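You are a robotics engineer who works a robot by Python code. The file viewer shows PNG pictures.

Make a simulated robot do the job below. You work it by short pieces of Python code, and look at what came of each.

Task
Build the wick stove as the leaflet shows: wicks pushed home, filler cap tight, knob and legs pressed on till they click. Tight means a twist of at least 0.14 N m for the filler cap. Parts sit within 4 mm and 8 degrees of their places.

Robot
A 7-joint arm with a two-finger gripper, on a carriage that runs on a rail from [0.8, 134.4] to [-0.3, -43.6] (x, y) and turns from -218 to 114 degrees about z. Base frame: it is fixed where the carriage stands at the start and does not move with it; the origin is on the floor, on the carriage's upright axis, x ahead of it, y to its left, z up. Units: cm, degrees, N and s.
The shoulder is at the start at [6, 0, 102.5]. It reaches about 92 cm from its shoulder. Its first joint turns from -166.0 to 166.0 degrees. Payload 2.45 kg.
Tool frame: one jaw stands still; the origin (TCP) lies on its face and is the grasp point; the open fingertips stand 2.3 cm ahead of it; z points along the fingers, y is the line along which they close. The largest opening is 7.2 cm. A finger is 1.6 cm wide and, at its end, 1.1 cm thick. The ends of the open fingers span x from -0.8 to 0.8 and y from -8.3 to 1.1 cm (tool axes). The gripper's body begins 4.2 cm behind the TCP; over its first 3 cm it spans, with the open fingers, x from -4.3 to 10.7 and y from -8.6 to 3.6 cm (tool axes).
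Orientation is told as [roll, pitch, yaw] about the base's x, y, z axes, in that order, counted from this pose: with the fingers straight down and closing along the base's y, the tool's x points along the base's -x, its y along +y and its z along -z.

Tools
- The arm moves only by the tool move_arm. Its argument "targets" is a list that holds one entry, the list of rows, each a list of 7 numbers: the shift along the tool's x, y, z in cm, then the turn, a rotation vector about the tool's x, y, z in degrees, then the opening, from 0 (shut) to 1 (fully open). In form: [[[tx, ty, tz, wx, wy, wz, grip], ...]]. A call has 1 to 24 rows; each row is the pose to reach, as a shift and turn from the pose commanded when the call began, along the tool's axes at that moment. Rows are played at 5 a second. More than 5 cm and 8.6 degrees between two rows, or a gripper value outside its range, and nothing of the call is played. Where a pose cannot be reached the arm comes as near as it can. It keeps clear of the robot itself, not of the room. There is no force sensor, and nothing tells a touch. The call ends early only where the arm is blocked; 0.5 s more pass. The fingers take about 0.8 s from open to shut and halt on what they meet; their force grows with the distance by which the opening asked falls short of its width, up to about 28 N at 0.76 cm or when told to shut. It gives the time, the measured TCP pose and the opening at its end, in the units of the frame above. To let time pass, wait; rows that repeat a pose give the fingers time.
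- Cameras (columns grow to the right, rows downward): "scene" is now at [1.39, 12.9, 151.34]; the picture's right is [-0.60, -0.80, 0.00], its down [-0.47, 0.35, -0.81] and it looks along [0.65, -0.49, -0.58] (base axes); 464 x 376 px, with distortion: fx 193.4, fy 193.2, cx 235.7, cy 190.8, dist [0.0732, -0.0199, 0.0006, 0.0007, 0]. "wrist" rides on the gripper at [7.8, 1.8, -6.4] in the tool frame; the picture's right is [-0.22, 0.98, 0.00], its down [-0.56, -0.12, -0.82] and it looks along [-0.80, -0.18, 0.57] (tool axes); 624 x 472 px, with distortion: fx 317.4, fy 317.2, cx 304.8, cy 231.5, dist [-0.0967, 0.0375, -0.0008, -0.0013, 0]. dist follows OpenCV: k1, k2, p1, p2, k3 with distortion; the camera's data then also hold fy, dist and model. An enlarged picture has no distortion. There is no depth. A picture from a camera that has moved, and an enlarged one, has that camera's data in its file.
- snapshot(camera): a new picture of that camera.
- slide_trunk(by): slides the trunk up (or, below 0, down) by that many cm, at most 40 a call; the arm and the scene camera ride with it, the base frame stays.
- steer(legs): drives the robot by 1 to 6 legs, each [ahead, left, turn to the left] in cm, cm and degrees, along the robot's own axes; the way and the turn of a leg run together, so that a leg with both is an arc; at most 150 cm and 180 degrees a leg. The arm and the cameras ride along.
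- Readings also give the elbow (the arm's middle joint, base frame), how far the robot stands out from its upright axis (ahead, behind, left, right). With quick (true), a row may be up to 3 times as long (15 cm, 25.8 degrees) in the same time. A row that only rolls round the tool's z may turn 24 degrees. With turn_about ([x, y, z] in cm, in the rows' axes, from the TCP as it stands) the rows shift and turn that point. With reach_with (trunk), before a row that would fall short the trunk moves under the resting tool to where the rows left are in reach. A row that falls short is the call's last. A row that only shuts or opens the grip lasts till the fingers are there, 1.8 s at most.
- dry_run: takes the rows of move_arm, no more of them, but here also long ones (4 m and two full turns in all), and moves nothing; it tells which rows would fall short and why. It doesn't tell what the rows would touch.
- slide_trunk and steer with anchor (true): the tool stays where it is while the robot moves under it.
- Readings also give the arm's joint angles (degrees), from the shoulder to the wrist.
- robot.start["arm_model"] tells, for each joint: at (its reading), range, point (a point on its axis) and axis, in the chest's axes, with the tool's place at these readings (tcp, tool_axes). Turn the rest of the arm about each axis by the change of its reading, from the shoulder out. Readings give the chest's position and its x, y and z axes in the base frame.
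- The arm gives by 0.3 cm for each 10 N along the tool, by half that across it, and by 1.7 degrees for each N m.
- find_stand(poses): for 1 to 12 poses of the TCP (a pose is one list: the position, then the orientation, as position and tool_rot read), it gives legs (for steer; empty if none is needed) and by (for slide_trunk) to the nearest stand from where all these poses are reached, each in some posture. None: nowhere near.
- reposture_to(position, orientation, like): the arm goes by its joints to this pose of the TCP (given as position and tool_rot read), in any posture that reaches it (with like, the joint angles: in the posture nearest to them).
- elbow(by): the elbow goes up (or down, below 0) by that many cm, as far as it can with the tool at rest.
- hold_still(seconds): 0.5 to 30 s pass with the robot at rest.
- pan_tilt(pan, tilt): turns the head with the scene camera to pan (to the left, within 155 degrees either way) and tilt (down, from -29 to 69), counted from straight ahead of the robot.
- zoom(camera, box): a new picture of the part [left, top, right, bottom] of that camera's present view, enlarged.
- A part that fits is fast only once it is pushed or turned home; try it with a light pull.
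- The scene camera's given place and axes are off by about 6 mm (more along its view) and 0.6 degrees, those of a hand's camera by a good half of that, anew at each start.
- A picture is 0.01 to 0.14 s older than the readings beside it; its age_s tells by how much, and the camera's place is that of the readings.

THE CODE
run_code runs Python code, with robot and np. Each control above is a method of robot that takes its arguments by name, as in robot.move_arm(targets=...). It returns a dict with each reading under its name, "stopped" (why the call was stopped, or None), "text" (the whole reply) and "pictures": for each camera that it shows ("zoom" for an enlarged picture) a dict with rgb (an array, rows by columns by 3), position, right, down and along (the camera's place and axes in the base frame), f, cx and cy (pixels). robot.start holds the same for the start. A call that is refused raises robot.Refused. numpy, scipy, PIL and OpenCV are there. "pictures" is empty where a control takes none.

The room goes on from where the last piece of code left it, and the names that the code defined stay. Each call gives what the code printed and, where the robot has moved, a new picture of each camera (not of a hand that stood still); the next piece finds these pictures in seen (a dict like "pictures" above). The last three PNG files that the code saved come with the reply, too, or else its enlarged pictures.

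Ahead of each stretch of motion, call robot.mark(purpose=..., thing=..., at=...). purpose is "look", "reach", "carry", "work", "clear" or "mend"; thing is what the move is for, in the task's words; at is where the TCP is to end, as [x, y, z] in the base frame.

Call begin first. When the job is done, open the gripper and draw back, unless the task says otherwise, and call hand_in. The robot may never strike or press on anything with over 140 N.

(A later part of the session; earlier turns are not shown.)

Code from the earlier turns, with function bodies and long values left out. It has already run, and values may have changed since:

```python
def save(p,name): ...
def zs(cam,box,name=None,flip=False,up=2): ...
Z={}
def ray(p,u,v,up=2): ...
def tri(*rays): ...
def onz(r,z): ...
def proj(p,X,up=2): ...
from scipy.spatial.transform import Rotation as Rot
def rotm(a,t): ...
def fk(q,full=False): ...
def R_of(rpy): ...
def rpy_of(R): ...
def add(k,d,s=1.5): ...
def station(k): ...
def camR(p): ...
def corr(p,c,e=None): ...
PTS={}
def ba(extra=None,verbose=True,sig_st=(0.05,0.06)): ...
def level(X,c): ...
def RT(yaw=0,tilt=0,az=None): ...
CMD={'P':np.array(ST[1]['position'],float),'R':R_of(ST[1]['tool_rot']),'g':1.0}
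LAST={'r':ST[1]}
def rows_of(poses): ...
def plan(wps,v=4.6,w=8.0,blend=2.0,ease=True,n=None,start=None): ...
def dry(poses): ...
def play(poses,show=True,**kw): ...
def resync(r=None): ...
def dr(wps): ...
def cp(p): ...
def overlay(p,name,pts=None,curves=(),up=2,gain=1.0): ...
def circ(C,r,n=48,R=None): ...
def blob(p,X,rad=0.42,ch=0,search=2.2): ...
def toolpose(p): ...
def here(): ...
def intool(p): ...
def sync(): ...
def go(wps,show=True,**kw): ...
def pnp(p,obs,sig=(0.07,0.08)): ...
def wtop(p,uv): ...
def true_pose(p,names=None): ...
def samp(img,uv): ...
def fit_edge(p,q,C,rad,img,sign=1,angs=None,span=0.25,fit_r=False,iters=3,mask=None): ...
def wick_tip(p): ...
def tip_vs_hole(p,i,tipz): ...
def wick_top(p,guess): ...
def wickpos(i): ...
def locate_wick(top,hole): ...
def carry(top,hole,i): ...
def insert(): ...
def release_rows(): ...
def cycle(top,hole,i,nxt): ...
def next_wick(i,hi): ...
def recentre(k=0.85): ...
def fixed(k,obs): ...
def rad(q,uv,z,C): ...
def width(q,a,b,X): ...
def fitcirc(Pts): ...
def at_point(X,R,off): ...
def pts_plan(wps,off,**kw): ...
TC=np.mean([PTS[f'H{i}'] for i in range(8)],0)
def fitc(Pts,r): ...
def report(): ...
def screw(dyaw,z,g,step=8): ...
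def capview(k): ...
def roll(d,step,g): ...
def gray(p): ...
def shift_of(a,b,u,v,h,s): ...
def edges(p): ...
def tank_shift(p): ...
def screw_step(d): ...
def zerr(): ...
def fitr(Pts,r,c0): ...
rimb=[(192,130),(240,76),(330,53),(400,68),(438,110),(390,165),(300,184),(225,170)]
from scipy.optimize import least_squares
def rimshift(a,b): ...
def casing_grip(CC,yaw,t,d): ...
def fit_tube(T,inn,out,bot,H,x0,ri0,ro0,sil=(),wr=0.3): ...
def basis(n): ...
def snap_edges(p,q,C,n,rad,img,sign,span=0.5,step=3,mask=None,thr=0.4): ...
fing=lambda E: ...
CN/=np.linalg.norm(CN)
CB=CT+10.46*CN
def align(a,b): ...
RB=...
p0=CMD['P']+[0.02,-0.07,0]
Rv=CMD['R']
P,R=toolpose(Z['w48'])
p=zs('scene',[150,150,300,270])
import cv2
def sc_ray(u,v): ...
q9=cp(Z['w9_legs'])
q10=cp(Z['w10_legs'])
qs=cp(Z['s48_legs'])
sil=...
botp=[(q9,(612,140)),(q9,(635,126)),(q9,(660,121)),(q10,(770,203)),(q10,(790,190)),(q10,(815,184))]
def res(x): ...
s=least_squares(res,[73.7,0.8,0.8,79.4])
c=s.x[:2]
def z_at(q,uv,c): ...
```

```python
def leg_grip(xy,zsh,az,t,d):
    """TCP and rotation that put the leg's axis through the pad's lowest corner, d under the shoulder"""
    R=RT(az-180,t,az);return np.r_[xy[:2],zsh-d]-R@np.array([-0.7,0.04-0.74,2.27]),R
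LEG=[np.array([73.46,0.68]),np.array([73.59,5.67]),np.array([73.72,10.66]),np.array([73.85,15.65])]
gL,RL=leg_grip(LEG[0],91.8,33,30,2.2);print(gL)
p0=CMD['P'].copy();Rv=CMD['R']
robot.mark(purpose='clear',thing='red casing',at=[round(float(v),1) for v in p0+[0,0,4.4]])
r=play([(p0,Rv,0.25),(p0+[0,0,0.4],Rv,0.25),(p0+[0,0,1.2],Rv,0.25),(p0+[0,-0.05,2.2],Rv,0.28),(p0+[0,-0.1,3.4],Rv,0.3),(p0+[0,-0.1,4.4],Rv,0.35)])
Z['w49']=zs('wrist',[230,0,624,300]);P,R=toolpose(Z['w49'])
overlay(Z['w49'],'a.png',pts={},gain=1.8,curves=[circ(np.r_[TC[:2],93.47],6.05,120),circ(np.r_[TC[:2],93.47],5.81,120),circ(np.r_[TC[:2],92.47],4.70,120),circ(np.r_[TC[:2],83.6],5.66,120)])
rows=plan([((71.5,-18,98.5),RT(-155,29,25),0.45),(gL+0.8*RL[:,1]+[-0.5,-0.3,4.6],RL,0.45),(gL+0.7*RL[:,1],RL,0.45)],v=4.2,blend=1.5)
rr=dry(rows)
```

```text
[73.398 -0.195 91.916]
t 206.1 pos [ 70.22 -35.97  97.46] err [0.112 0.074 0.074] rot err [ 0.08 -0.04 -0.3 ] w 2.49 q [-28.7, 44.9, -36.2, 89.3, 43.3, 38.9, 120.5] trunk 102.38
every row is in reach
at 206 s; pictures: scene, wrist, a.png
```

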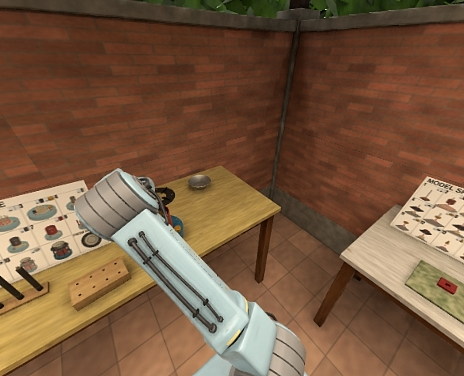

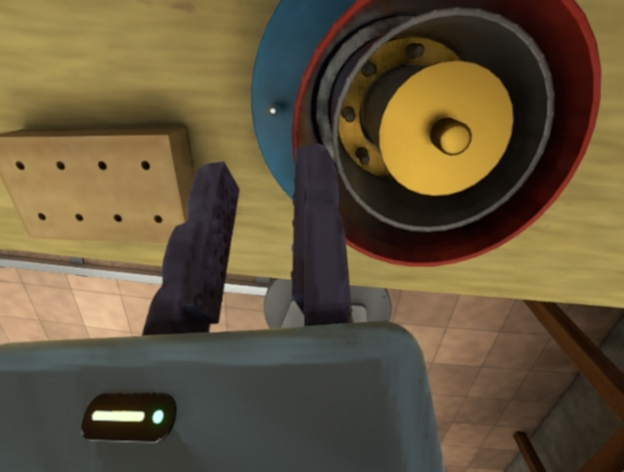

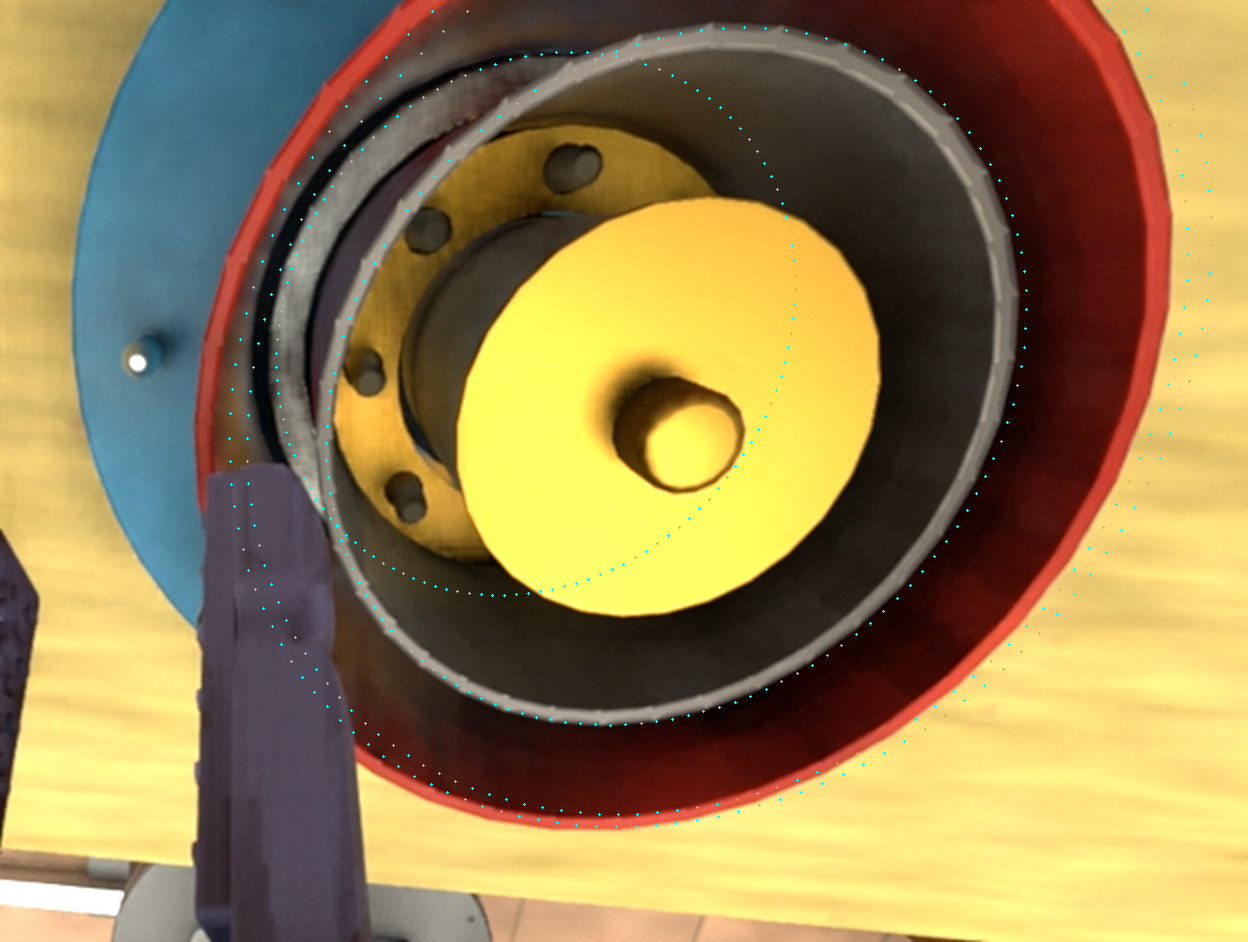

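```python
p=Z['w49'];q=cp(p)
Z['w49b']=zs('wrist',[270,0,470,150],'b.png')
rgb=p['rgb'].astype(float);red=rgb[...,0]-rgb[...,1]
out=[(398,5),(325,85),(268,172),(228,260),(203,350),(195,440),(365,768),(440,805),(510,823),(585,830),(700,820),(800,788),(895,735),(1000,648),(1085,535),(1135,430),(1163,320),(1171,215),(1153,115),(1120,40)]
inn=[(420,12),(340,95),(287,175),(247,260),(222,350),(212,440),(440,793),(585,817),(700,807),(890,720),(990,635),(1070,525),(1118,420),(1143,315),(1148,220),(1128,120),(1090,40)]
bot=[(262,440),(252,380),(256,310),(280,240),(320,175),(370,122),(430,80),(500,54),(560,48)]
Cw,nw,rr_,e=fit_tube(q,inn,out,bot,10.46,np.r_[72.1,-41.3,93.6,0,0,-1],5.81,6.05,wr=2)
print('rim',Cw,'axis',nw,np.degrees(np.arccos(-nw[2])),rr_,e,'bottom',Cw+10.46*nw)
print('sleeve',fitcirc([onz(ray(q,*uv),92.47) for uv in [(715,24),(845,48),(950,122),(1010,240),(1015,360),(965,505),(860,628),(720,708),(600,725),(465,695),(375,612),(322,490),(322,385),(360,262),(445,152),(570,58)]]))
print('ring',fitr([onz(ray(q,*uv),83.6) for uv in [(285,460),(272,385),(275,315),(295,245),(333,182),(382,128),(440,87),(500,62)]],5.67,TC))
Z['s49']=zs('scene',[150,185,200,245],'c.png')
```

```text
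rim [ 72.065 -41.205  93.525] axis [-0.006 -0.005 -1.   ] 0.45878045276743207 [5.819 6.049] 0.09558688736563338 bottom [ 72.002 -41.261  83.065]
sleeve (array([ 72.129, -41.567,   4.723]), np.float64(0.07917676067596524))
ring (array([ 72.04 , -41.543]), np.float64(0.068))
at 206 s; pictures: b.png, c.png
```

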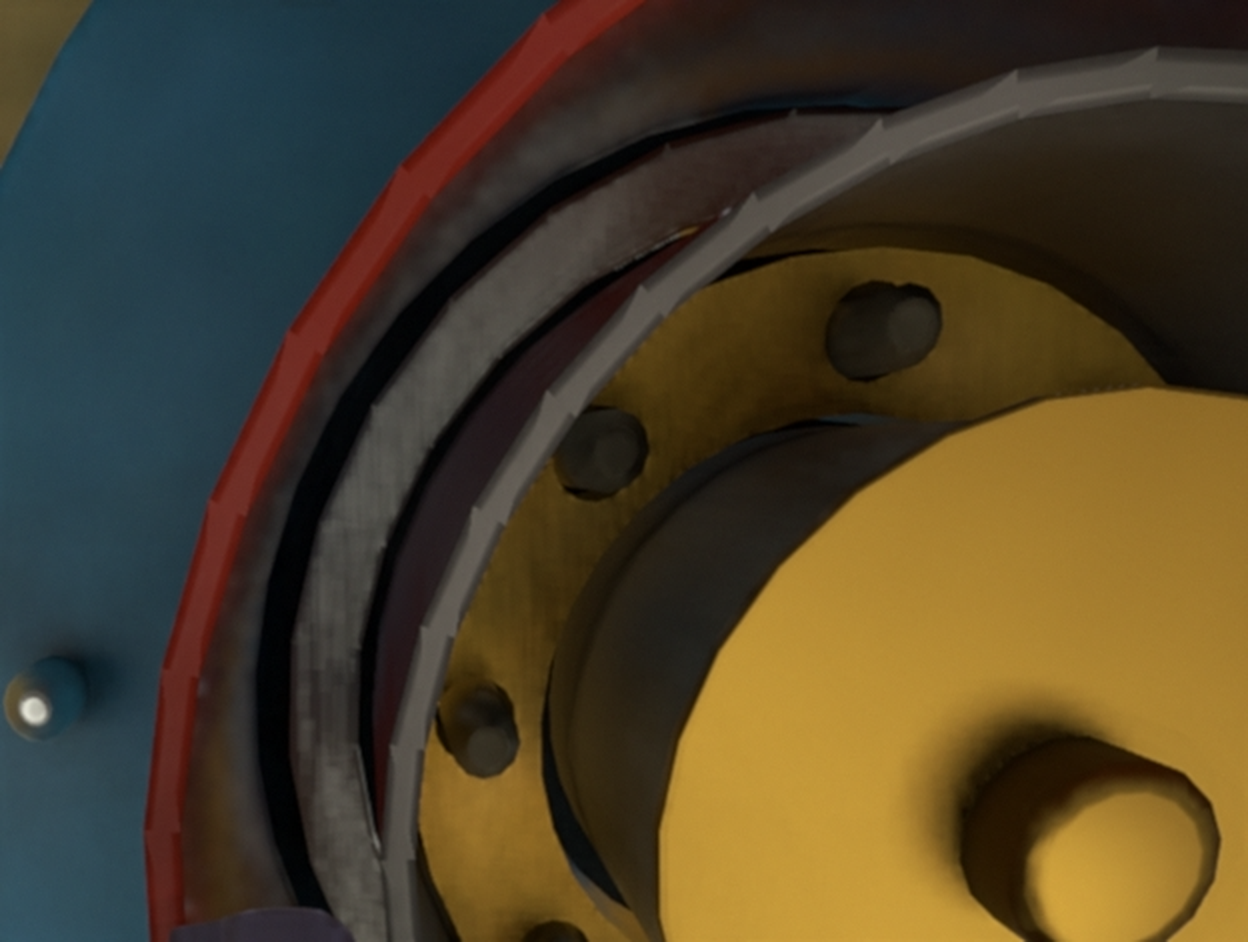

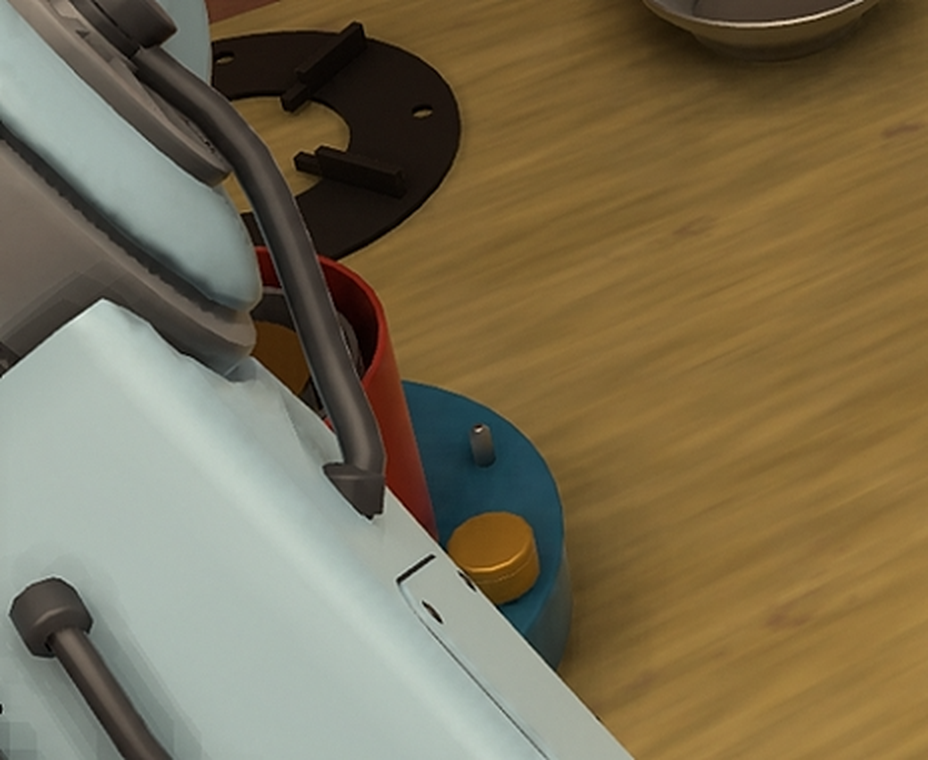

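```python
robot.mark(purpose='reach',thing='leg',at=[round(float(v),1) for v in gL])
r=play(rows)
Z['w50']=zs('wrist',[170,0,470,226]);P,R=toolpose(Z['w50'])
overlay(Z['w50'],'a.png',pts={},gain=1.8,curves=[circ(np.r_[l,z],0.74,24) for l in LEG for z in (91.8,79.55)]+[circ(np.r_[l,93.0],0.17,12) for l in LEG])
Z['s50']=zs('scene',[128,190,195,255]);overlay(Z['s50'],'b.png',up=3,gain=1.4,curves=[circ(np.r_[TC[:2],93.47],6.05,120),circ(np.r_[TC[:2],92.47],4.70,90),circ(np.r_[TC[:2],83.0],6.05,120)])
```

```text
t 208.9 pos [74.11 -0.83 92.02] err [ 0.331 -0.048  0.104] rot err [ 0.05 -0.08 -0.2 ] w 3.2 q [-43.0, 72.8, -39.8, 37.4, 32.7, 57.0, 146.5] trunk 102.38
at 209 s; pictures: scene, wrist, a.png, b.png
```

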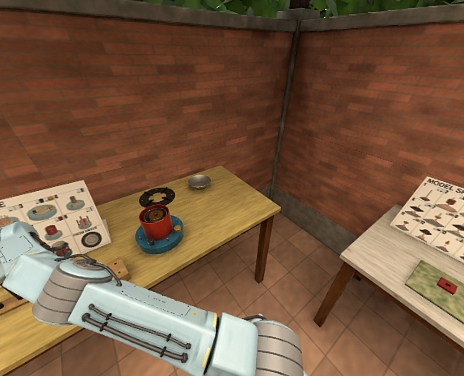

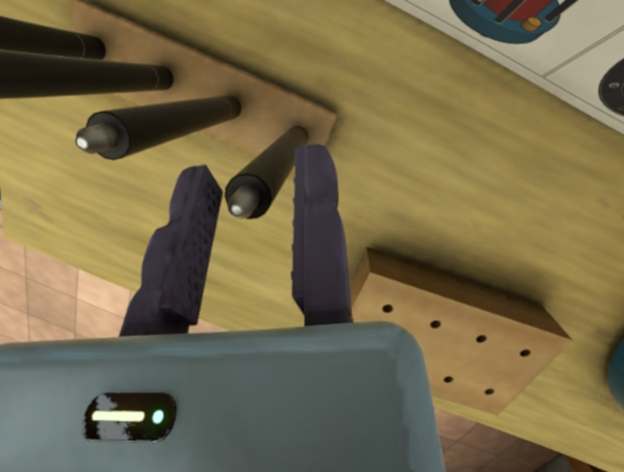

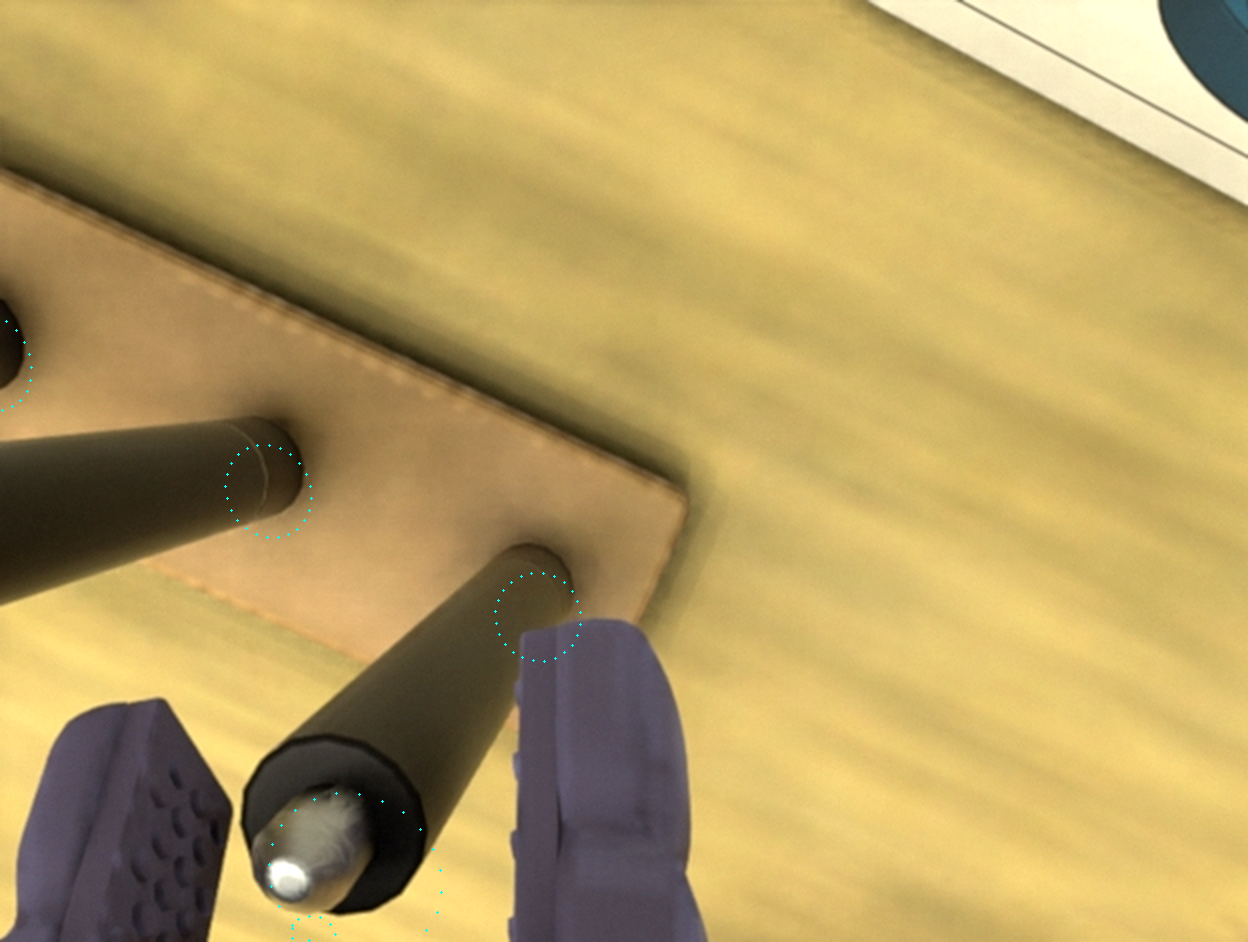

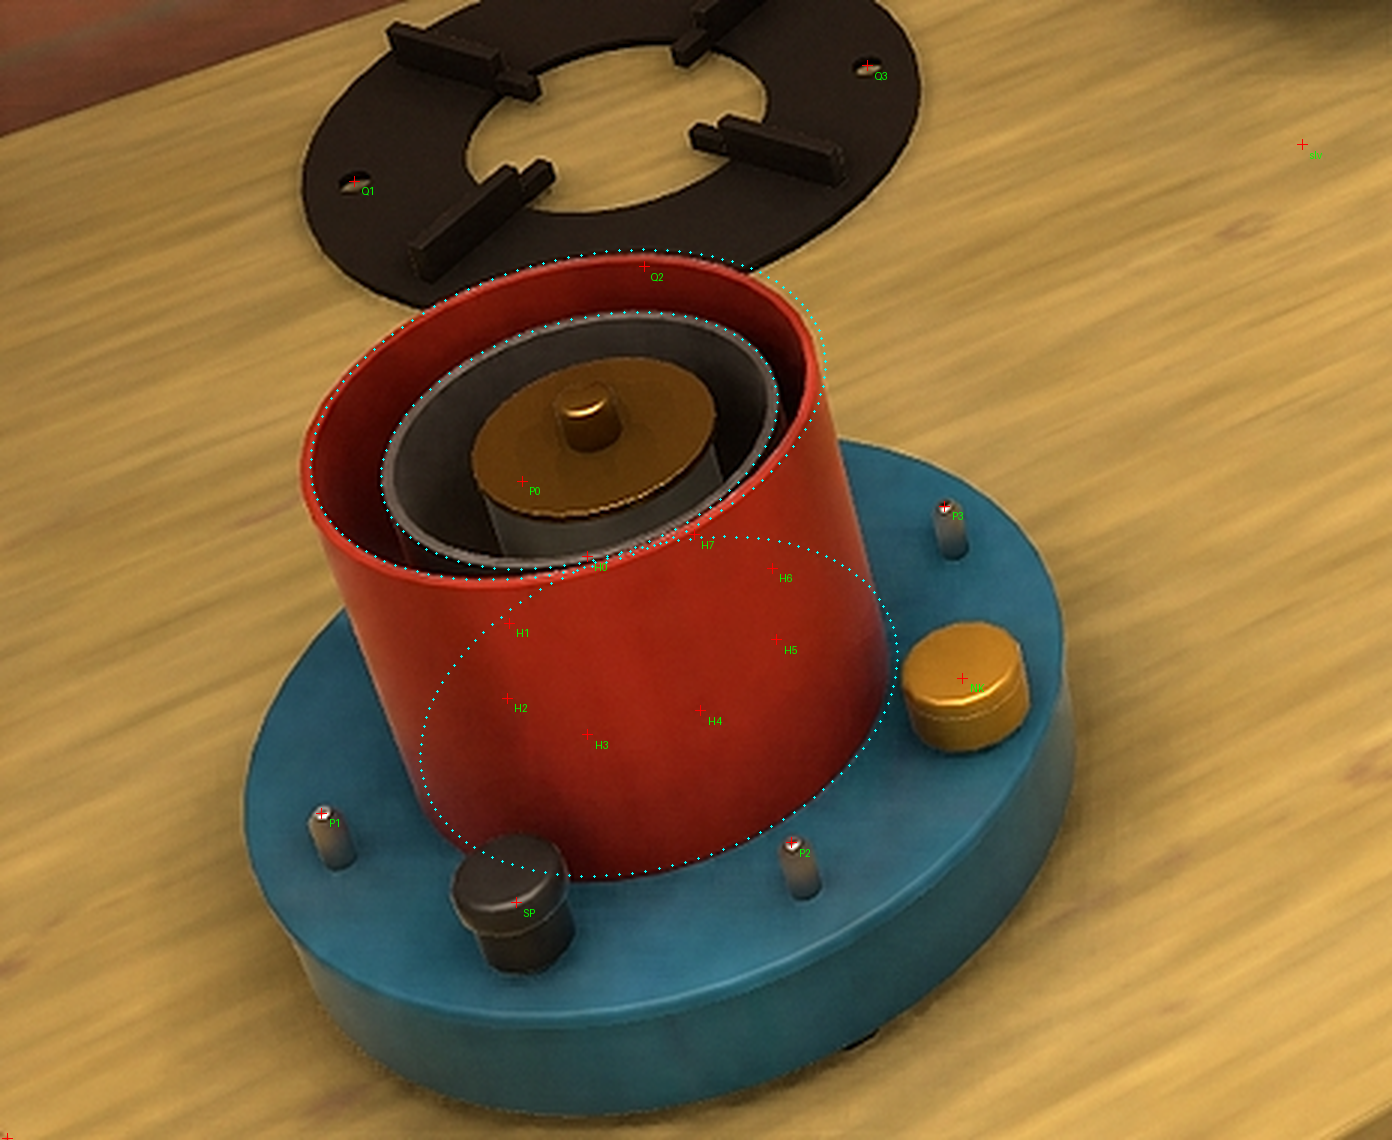

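```python
Z['w50b']=zs('wrist',[205,110,335,230],'a.png')
Z['w50c']=zs('wrist',[0,0,260,196],'b.png')
q=cp(Z['w50']);P,R=toolpose(Z['w50'])
sh=[(313,735),(358,741),(398,770),(422,812),(426,858),(406,897),(368,913),(242,820),(247,778),(272,747)]
for z in (91.7,91.8,91.9): print(z,fitcirc([onz(ray(q,*uv),z) for uv in sh]))
print('pin top',onz(ray(q,287,880),93.0))
print('base',fitr([onz(ray(q,*uv),79.5) for uv in [(500,556),(527,543),(553,550),(570,574),(573,603)]],0.76,LEG[0]),fitr([onz(ray(q,*uv),79.5) for uv in [(250,417),(277,423),(296,445),(303,475),(291,503),(270,517)]],0.76,LEG[1]))
c=np.array([73.75,0.9])
print('side views',z_at(q9,(900,777),c),z_at(q10,(1095,806),c),z_at(q9,(935,868),c),z_at(q10,(1142,900),c),z_at(q9,(640,136),c),z_at(q10,(797,205),c))
```

```text
91.7 (array([73.755,  1.001,  0.802]), np.float64(0.028007152879667374))
91.8 (array([73.799,  0.986,  0.793]), np.float64(0.027715467168379915))
91.9 (array([73.844,  0.971,  0.785]), np.float64(0.02742378148507496))
pin top [73.816  1.003 93.   ]
base (array([73.828,  0.987]), np.float64(0.02)) (array([73.901,  5.944]), np.float64(0.038))
side views [73.76  0.87 91.79] [73.77  0.86 91.74] [73.77  0.85 92.99] [73.77  0.87 92.93] [73.78  0.84 79.15] [73.78  0.85 79.1 ]
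at 209 s; pictures: a.png, b.png
```

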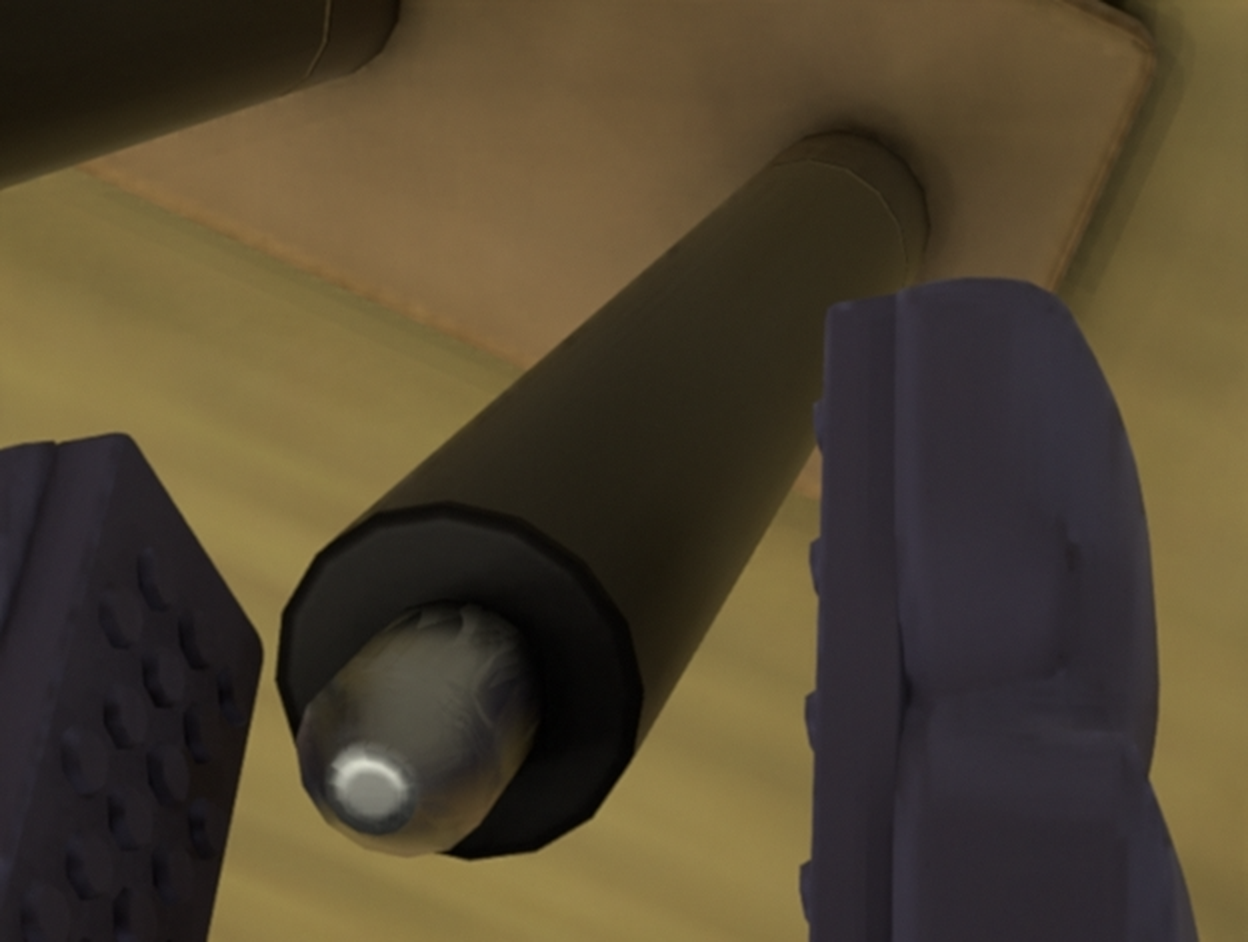

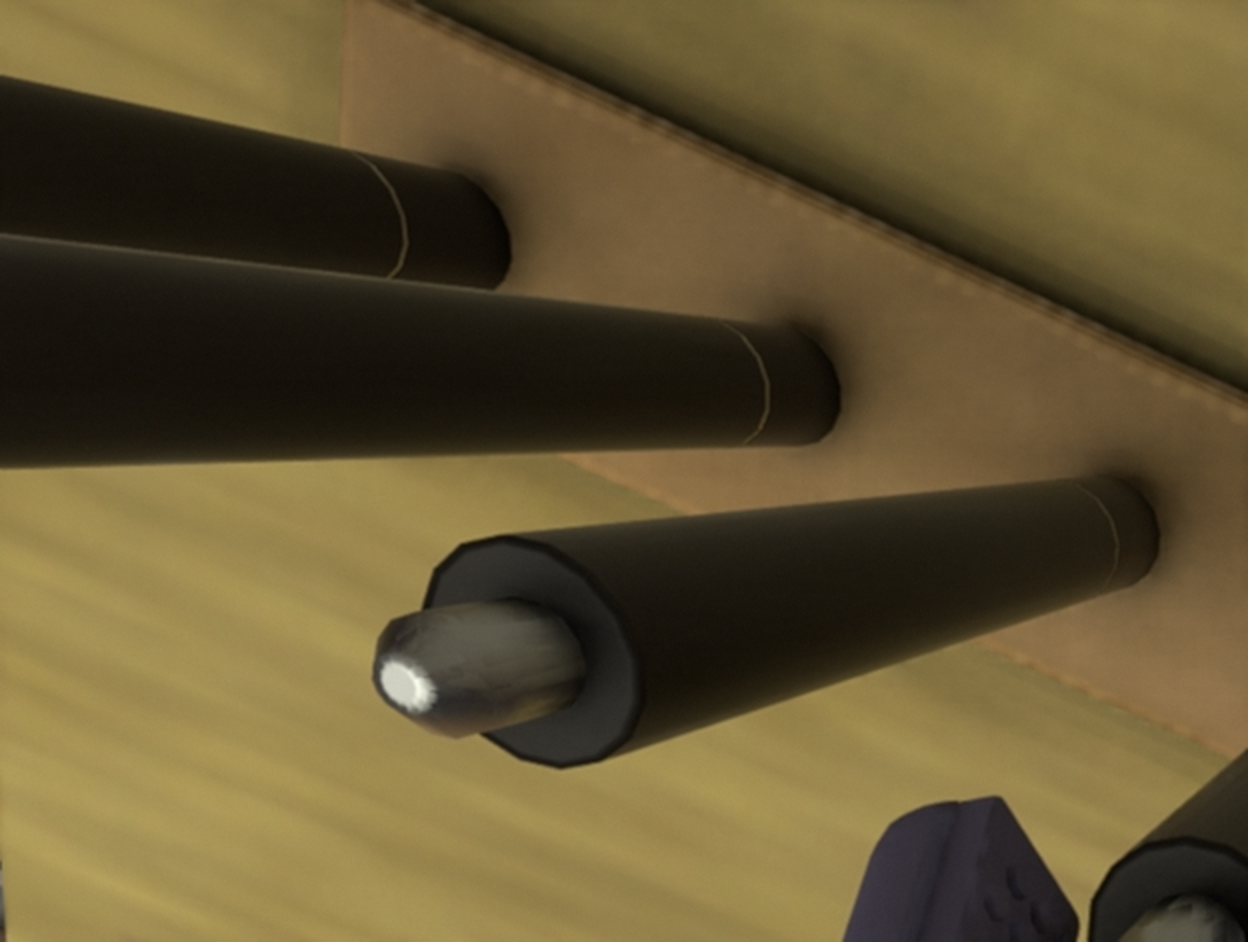

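```python
c=np.array([73.78,0.87])
for q_,uv in botp:
    a,d=ray(q_,*uv);A=d[:2]@d[:2];B=2*(a[:2]-c)@d[:2];C_=(a[:2]-c)@(a[:2]-c)-0.79**2;D=B*B-4*A*C_
    if D>0: print((a+d*(-B-np.sqrt(D))/2/A).round(2),end=' ')
qc=cp(Z['w50c'])
l1=fitcirc([onz(ray(qc,*uv),91.78) for uv in [(435,570),(462,543),(510,534),(555,548),(595,578),(640,665),(645,705),(630,740),(600,762),(560,768),(520,757)]]);print('\nL1',l1)
l2=fitr([onz(ray(qc,*uv),79.3) for uv in [(790,326),(820,345),(838,380),(838,415),(820,440)]],0.79,LEG[2]);l3=fitr([onz(ray(qc,*uv),79.3) for uv in [(460,174),(490,196),(508,230),(510,262),(498,286)]],0.79,LEG[3])
l1b=fitr([onz(ray(qc,*uv),79.3) for uv in [(1110,476),(1138,490),(1156,520),(1157,555),(1140,580)]],0.79,LEG[1]);print(l1b,l2,l3)
def leg_grip(xy,zsh,az,t,d):
    R=RT(az-180,t,az);return np.r_[xy[:2],zsh-d]-R@np.array([-0.7,0.04-0.79,2.27]),R
LEG=[np.array([73.80,0.99]),l1[0][:2],l2[0],l3[0]]
P,R=toolpose(Z['w50']);gL,_=leg_grip(LEG[0],91.78,33,30,2.2);dP=gL-P;print('shift',dP,R.T@dP)
g0=CMD['P']+dP
r=play([(CMD['P']+0.5*dP,RL,0.38),(g0,RL,0.28),(g0,RL,0.0),(g0,RL,0.0)])
Z['w51']=zs('wrist',[235,100,365,220],'a.png')
```

```text
[73.46  0.15 79.4 ] [73.07  0.53 79.4 ] [73.    1.   79.41] [73.42  0.17 79.27] [73.09  0.49 79.3 ] [72.99  0.95 79.34] 
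L1 (array([73.901,  5.945,  0.79 ]), np.float64(0.016545677723046714))
(array([73.847,  6.028]), np.float64(0.004)) (array([73.952, 11.019]), np.float64(0.006)) (array([74.047, 16.009]), np.float64(0.014))
shift [-0.291  0.722 -0.111] [ 0.073 -0.764  0.171]
t 210.3 pos [73.76 -0.13 91.81] err [ 0.272 -0.07   0.005] rot err [ 0.13 -0.04 -0.15] w 1.44 q [-43.5, 73.1, -40.0, 36.9, 32.5, 57.1, 147.5] trunk 102.38
at 210 s; pictures: scene, wrist, a.png
```

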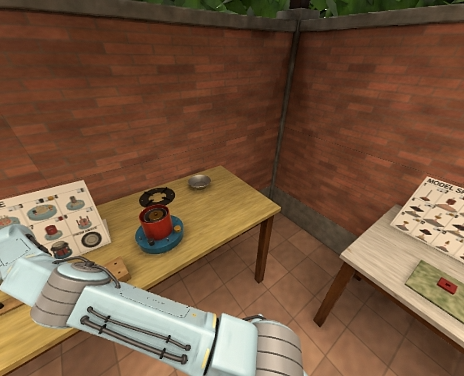

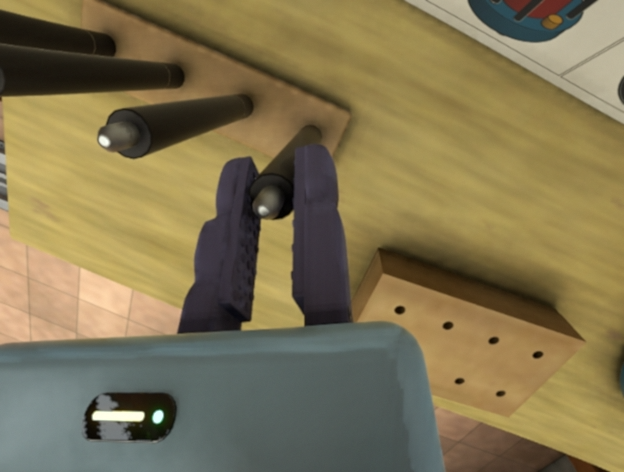

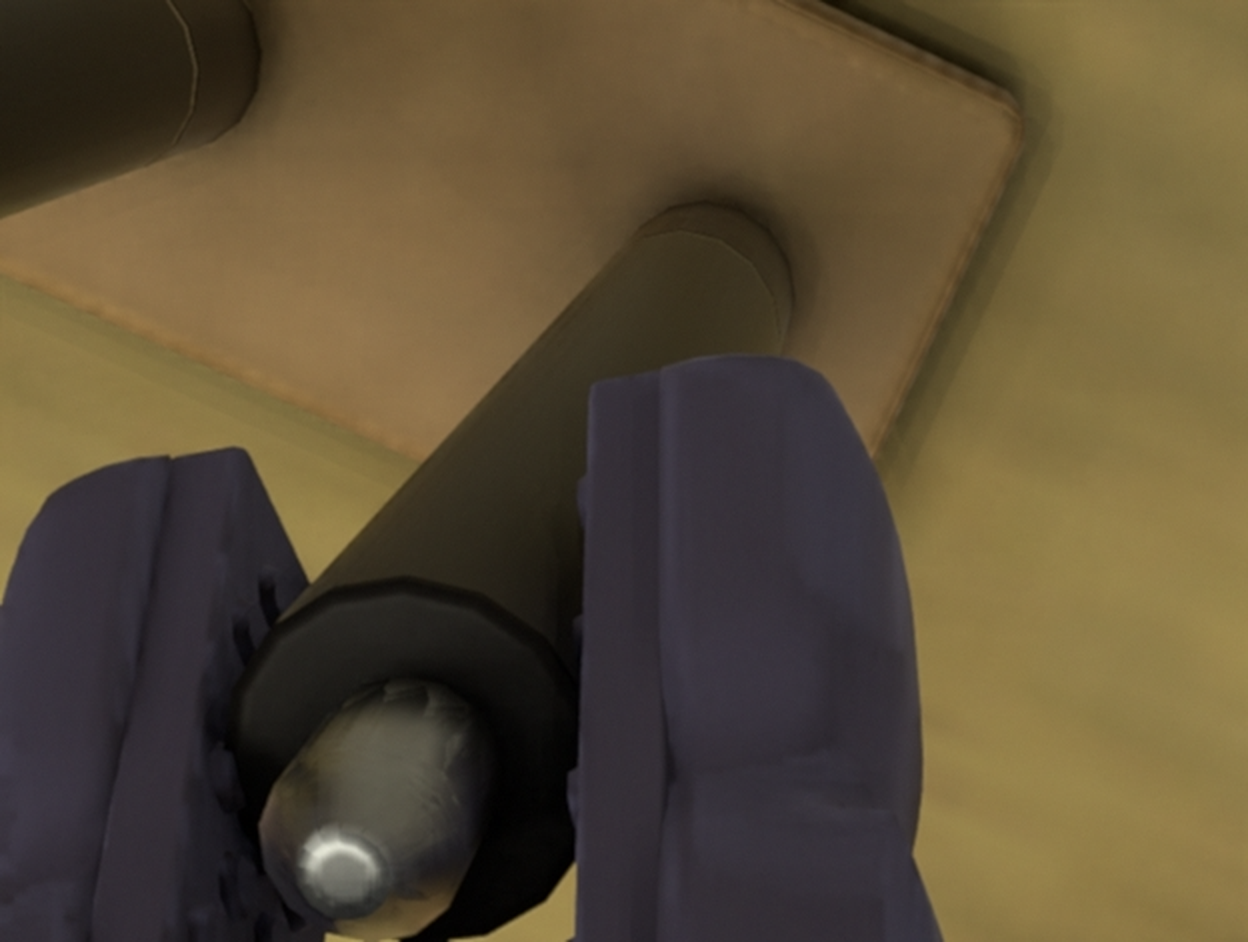

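```python
def fit_leg(p,sh,bot,S0,n0,L=12.5,wz=1.0):
    T=intool(p);e1,e2=basis(n0)
    def un(x): n=n0+x[3]*e1+x[4]*e2;return n/np.linalg.norm(n)
    def res(x):
        n=un(x);o=[]
        for pts,C_ in ((sh,x[:3]),(bot,x[:3]+L*n)):
            for uv in pts:
                a,d=ray(T,*uv);o.append(np.linalg.norm(a+d*((C_-a)@n)/(d@n)-C_)-0.79)
        return np.array(o+[wz*(x[:3]-S0)@n0])
    s=least_squares(res,np.r_[S0,0,0]);return s.x[:3],un(s.x),np.abs(s.fun).max()
P,R=toolpose(Z['w51']);S0=R.T@(np.r_[LEG[0],91.78]-P);n0=R.T@[0,0,-1]
LS,LN,e=fit_leg(Z['w51'],[(234,700),(245,665),(275,623),(335,587),(405,576),(480,592),(545,633),(548,898),(480,936)],[(650,220),(675,207),(703,201),(735,208),(765,226),(786,258),(794,295),(789,328)],S0,n0)
LB=LS+12.5*LN;print(S0,n0,'|',LS,LN,LB,e,'world',P+R@LB)
qa=cp(Z['w4_bowl']);qb=cp(Z['s37_sl'])
rimA=[(120,485),(150,437),(220,400),(350,385),(520,393),(700,428),(880,490),(1040,580),(1110,660),(1120,715),(1085,757),(1000,786),(870,798),(700,785),(500,742),(300,665),(160,563)]
for z in (82.3,82.45,82.6): print(z,fitcirc([onz(ray(qa,*uv),z) for uv in rimA]),fitcirc([onz(ray(qb,*uv),z) for uv in rimb]))
fa=[(515,420),(560,455),(650,497),(750,525),(850,537),(925,531)];fb=[(253,172),(268,150),(300,137),(330,134),(365,140),(388,156)]
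for z in (78.3,78.6,78.9,79.2,79.5):
    A=np.array([onz(ray(qa,*uv),z) for uv in fa]);B=np.array([onz(ray(qb,*uv),z) for uv in fb])
    print(z,np.linalg.norm(A[:,:2]-[99.4,-77.3],axis=1).round(2),np.linalg.norm(B[:,:2]-[99.5,-77.4],axis=1).round(2))
Z['s51_bowl']=zs('scene',[183,168,217,195],'a.png')
```

```text
[ 0.448 -0.641  0.18 ] [-0.501  0.001  0.865] | [ 0.579 -0.613  0.263] [-0.506 -0.004  0.862] [-5.747 -0.658 11.044] 0.02004538475616524 world [73.858  1.056 79.274]
82.3 (array([ 99.91 , -77.542,   7.439]), np.float64(0.13523665116416694)) (array([ 99.718, -77.506,   7.255]), np.float64(0.18915924296617437))
82.45 (array([ 99.679, -77.262,   7.385]), np.float64(0.1342566076223477)) (array([ 99.504, -77.404,   7.239]), np.float64(0.18875015203837808))
82.6 (array([ 99.448, -76.983,   7.331]), np.float64(0.133276564102065)) (array([ 99.289, -77.303,   7.223]), np.float64(0.18834106100028514))
78.3 [4.21 4.43 4.63 4.74 4.79 4.71] [4.29 4.54 4.51 4.41 4.3  4.25]
78.6 [3.76 3.87 3.98 4.1  4.24 4.32] [4.2  4.22 4.06 3.95 3.96 4.14]
78.9 [3.38 3.33 3.33 3.47 3.73 3.99] [4.15 3.92 3.61 3.49 3.64 4.07]
79.2 [3.08 2.85 2.68 2.84 3.28 3.75] [4.15 3.65 3.17 3.04 3.36 4.05]
79.5 [2.89 2.44 2.05 2.23 2.89 3.6 ] [4.2  3.43 2.74 2.59 3.12 4.08]
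at 210 s; pictures: a.png
```

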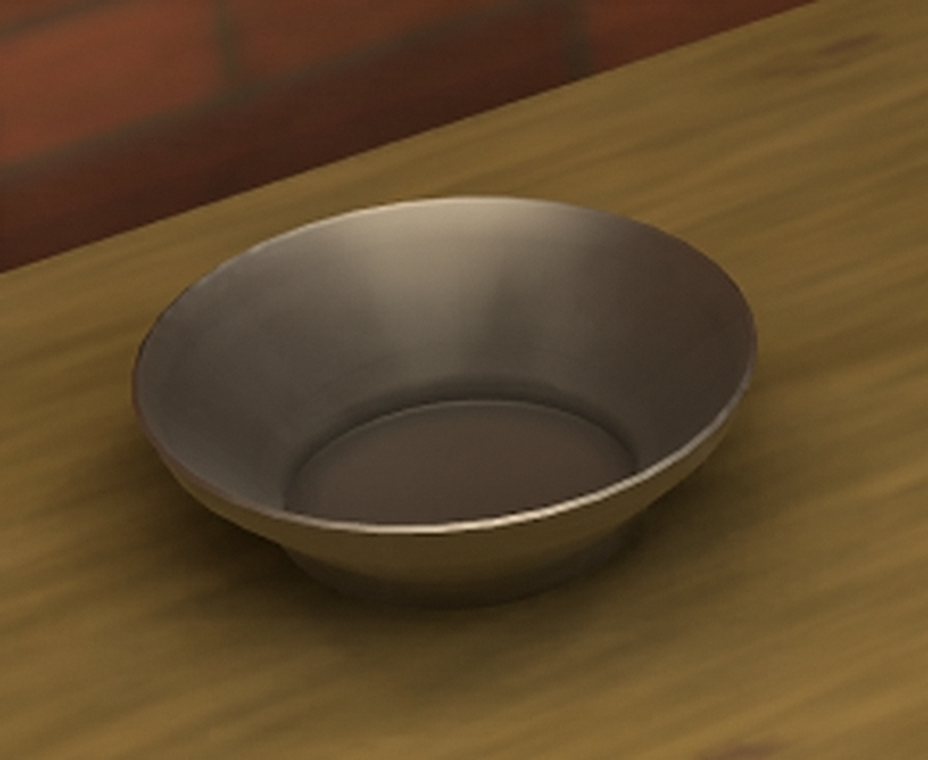

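```python
def RLEG(az,al): return RT(az-180,30.4+al,az)
BW=np.array([99.55,-77.3]);u160=np.array([np.cos(np.radians(163)),np.sin(np.radians(163))])
b0=CMD['P']+CMD['R']@LB;bin_=np.r_[BW+3.1*u160,79.5]
Rb=RLEG(-20,37)
robot.mark(purpose='reach',thing='bowl (with the leg, to draw it within reach)',at=[round(float(v),1) for v in bin_-Rb@LB])
rows=[(CMD['P']+[0,0,z],RL,0.0) for z in (0.3,1.1,2.3)]
rows+=pts_plan([(b0+[-0.6,-0.6,5],RL),((72,-13,93),RLEG(22,3)),((77,-36,97),RLEG(5,14)),((86,-60,93.5),RLEG(-12,28)),(bin_+[-1.2,0.6,6.5],Rb),(bin_,Rb)],LB,v=4.3,blend=2.0,start=(b0+[0,0,2.3],RL,0.0))
print(len(rows))
def chk(rows):
    Ps=[CMD['P']]+[r[0] for r in rows];Rs=[CMD['R']]+[r[1] for r in rows]
    print('max step',max(np.linalg.norm(a-b) for a,b in zip(Ps,Ps[1:])).round(2),max(np.degrees(Rot.from_matrix(a.T@b).magnitude()) for a,b in zip(Rs,Rs[1:])).round(2))
    sh=np.array(LAST['r']['chest position'])+6*np.array(LAST['r']['chest axes'][0])
    print('wrist dist',[round(float(np.linalg.norm(P_-18.2*R_[:,2]-sh)),1) for P_,R_,g in rows])
chk(rows)
sub=rows[::2]+[rows[-1]];rr=dry(sub[:24])
```

```text
28
max step 4.19 3.51
wrist dist [71.5, 71.6, 71.7, 71.5, 70.5, 68.5, 66.6, 65.0, 63.5, 62.1, 60.9, 59.9, 59.2, 58.7, 58.5, 58.4, 58.6, 59.0, 59.6, 60.5, 61.8, 63.4, 65.3, 67.3, 69.6, 71.1, 71.8, 72.1]
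every row is in reach
at 210 s; pictures: scene, wrist
```

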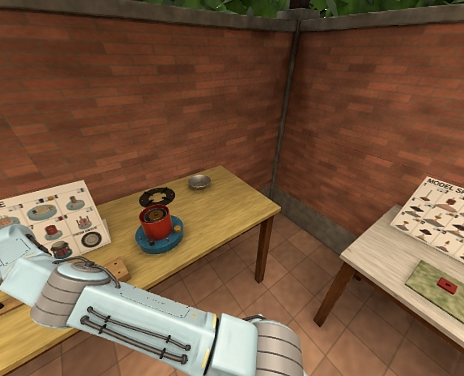

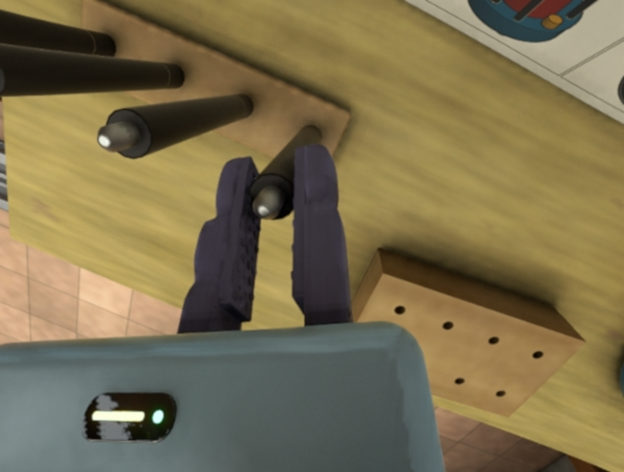

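```python
p0=CMD['P'].copy()
r=play([(p0+[0,0,z],RL,0.0) for z in (0.3,1.1,2.2,3.2)])
Z['w52']=zs('wrist',[235,100,365,220],'a.png')
ea,eb=edges(Z['w51']),edges(Z['w52']);s1=shift_of(ea,eb,180,420,(50,40),25);s2=shift_of(ea,eb,352,125,(55,35),25);print(s1,s2)
if max(abs(s1[0]),abs(s1[1]))<=3:
    rows=pts_plan([(b0+[-0.8,-1.2,6],RL),((72,-13,93),RLEG(22,3)),((77,-36,97),RLEG(5,14)),((86,-60,93.5),RLEG(-12,28)),(bin_+[-1.2,0.6,6.5],Rb),(bin_,Rb)],LB,v=4.6,blend=2.0)
    print(len(rows));chk(rows)
    r=play(rows)
    Z['w53']=zs('wrist',[150,0,500,265]);P,R=toolpose(Z['w53']);print('leg end',P+R@LB)
    overlay(Z['w53'],'b.png',pts={'end':P+R@LB},gain=1.3,curves=[circ(np.r_[BW,82.45],7.35,90),circ(np.r_[BW,78.5],4.15,60)])
```

```text
t 211.7 pos [73.67 -0.03 95.02] err [0.182 0.03  0.015] rot err [ 0.05 -0.08 -0.2 ] w 1.44 q [-43.4, 71.3, -41.1, 35.2, 30.5, 61.0, 147.8] trunk 102.38
(np.int64(0), np.int64(0), 0.96) (np.int64(-2), np.int64(2), 0.35)
23
max step 4.55 3.81
wrist dist [71.4, 70.2, 67.9, 65.9, 64.2, 62.6, 61.2, 60.1, 59.3, 58.7, 58.4, 58.4, 58.7, 59.2, 60.0, 61.0, 62.7, 64.6, 66.8, 69.2, 71.0, 71.7, 72.1]
t 216.7 pos [ 89.17 -74.39  89.13] err [ 0.315 -0.11   0.08 ] rot err [-0.17 -0.36 -0.19] w 1.47 q [15.6, 81.6, -17.5, 31.8, 102.3, 6.3, 90.9] trunk 102.36
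leg end [ 96.888 -76.266  79.627]
at 217 s; pictures: scene, wrist, a.png, b.png
```

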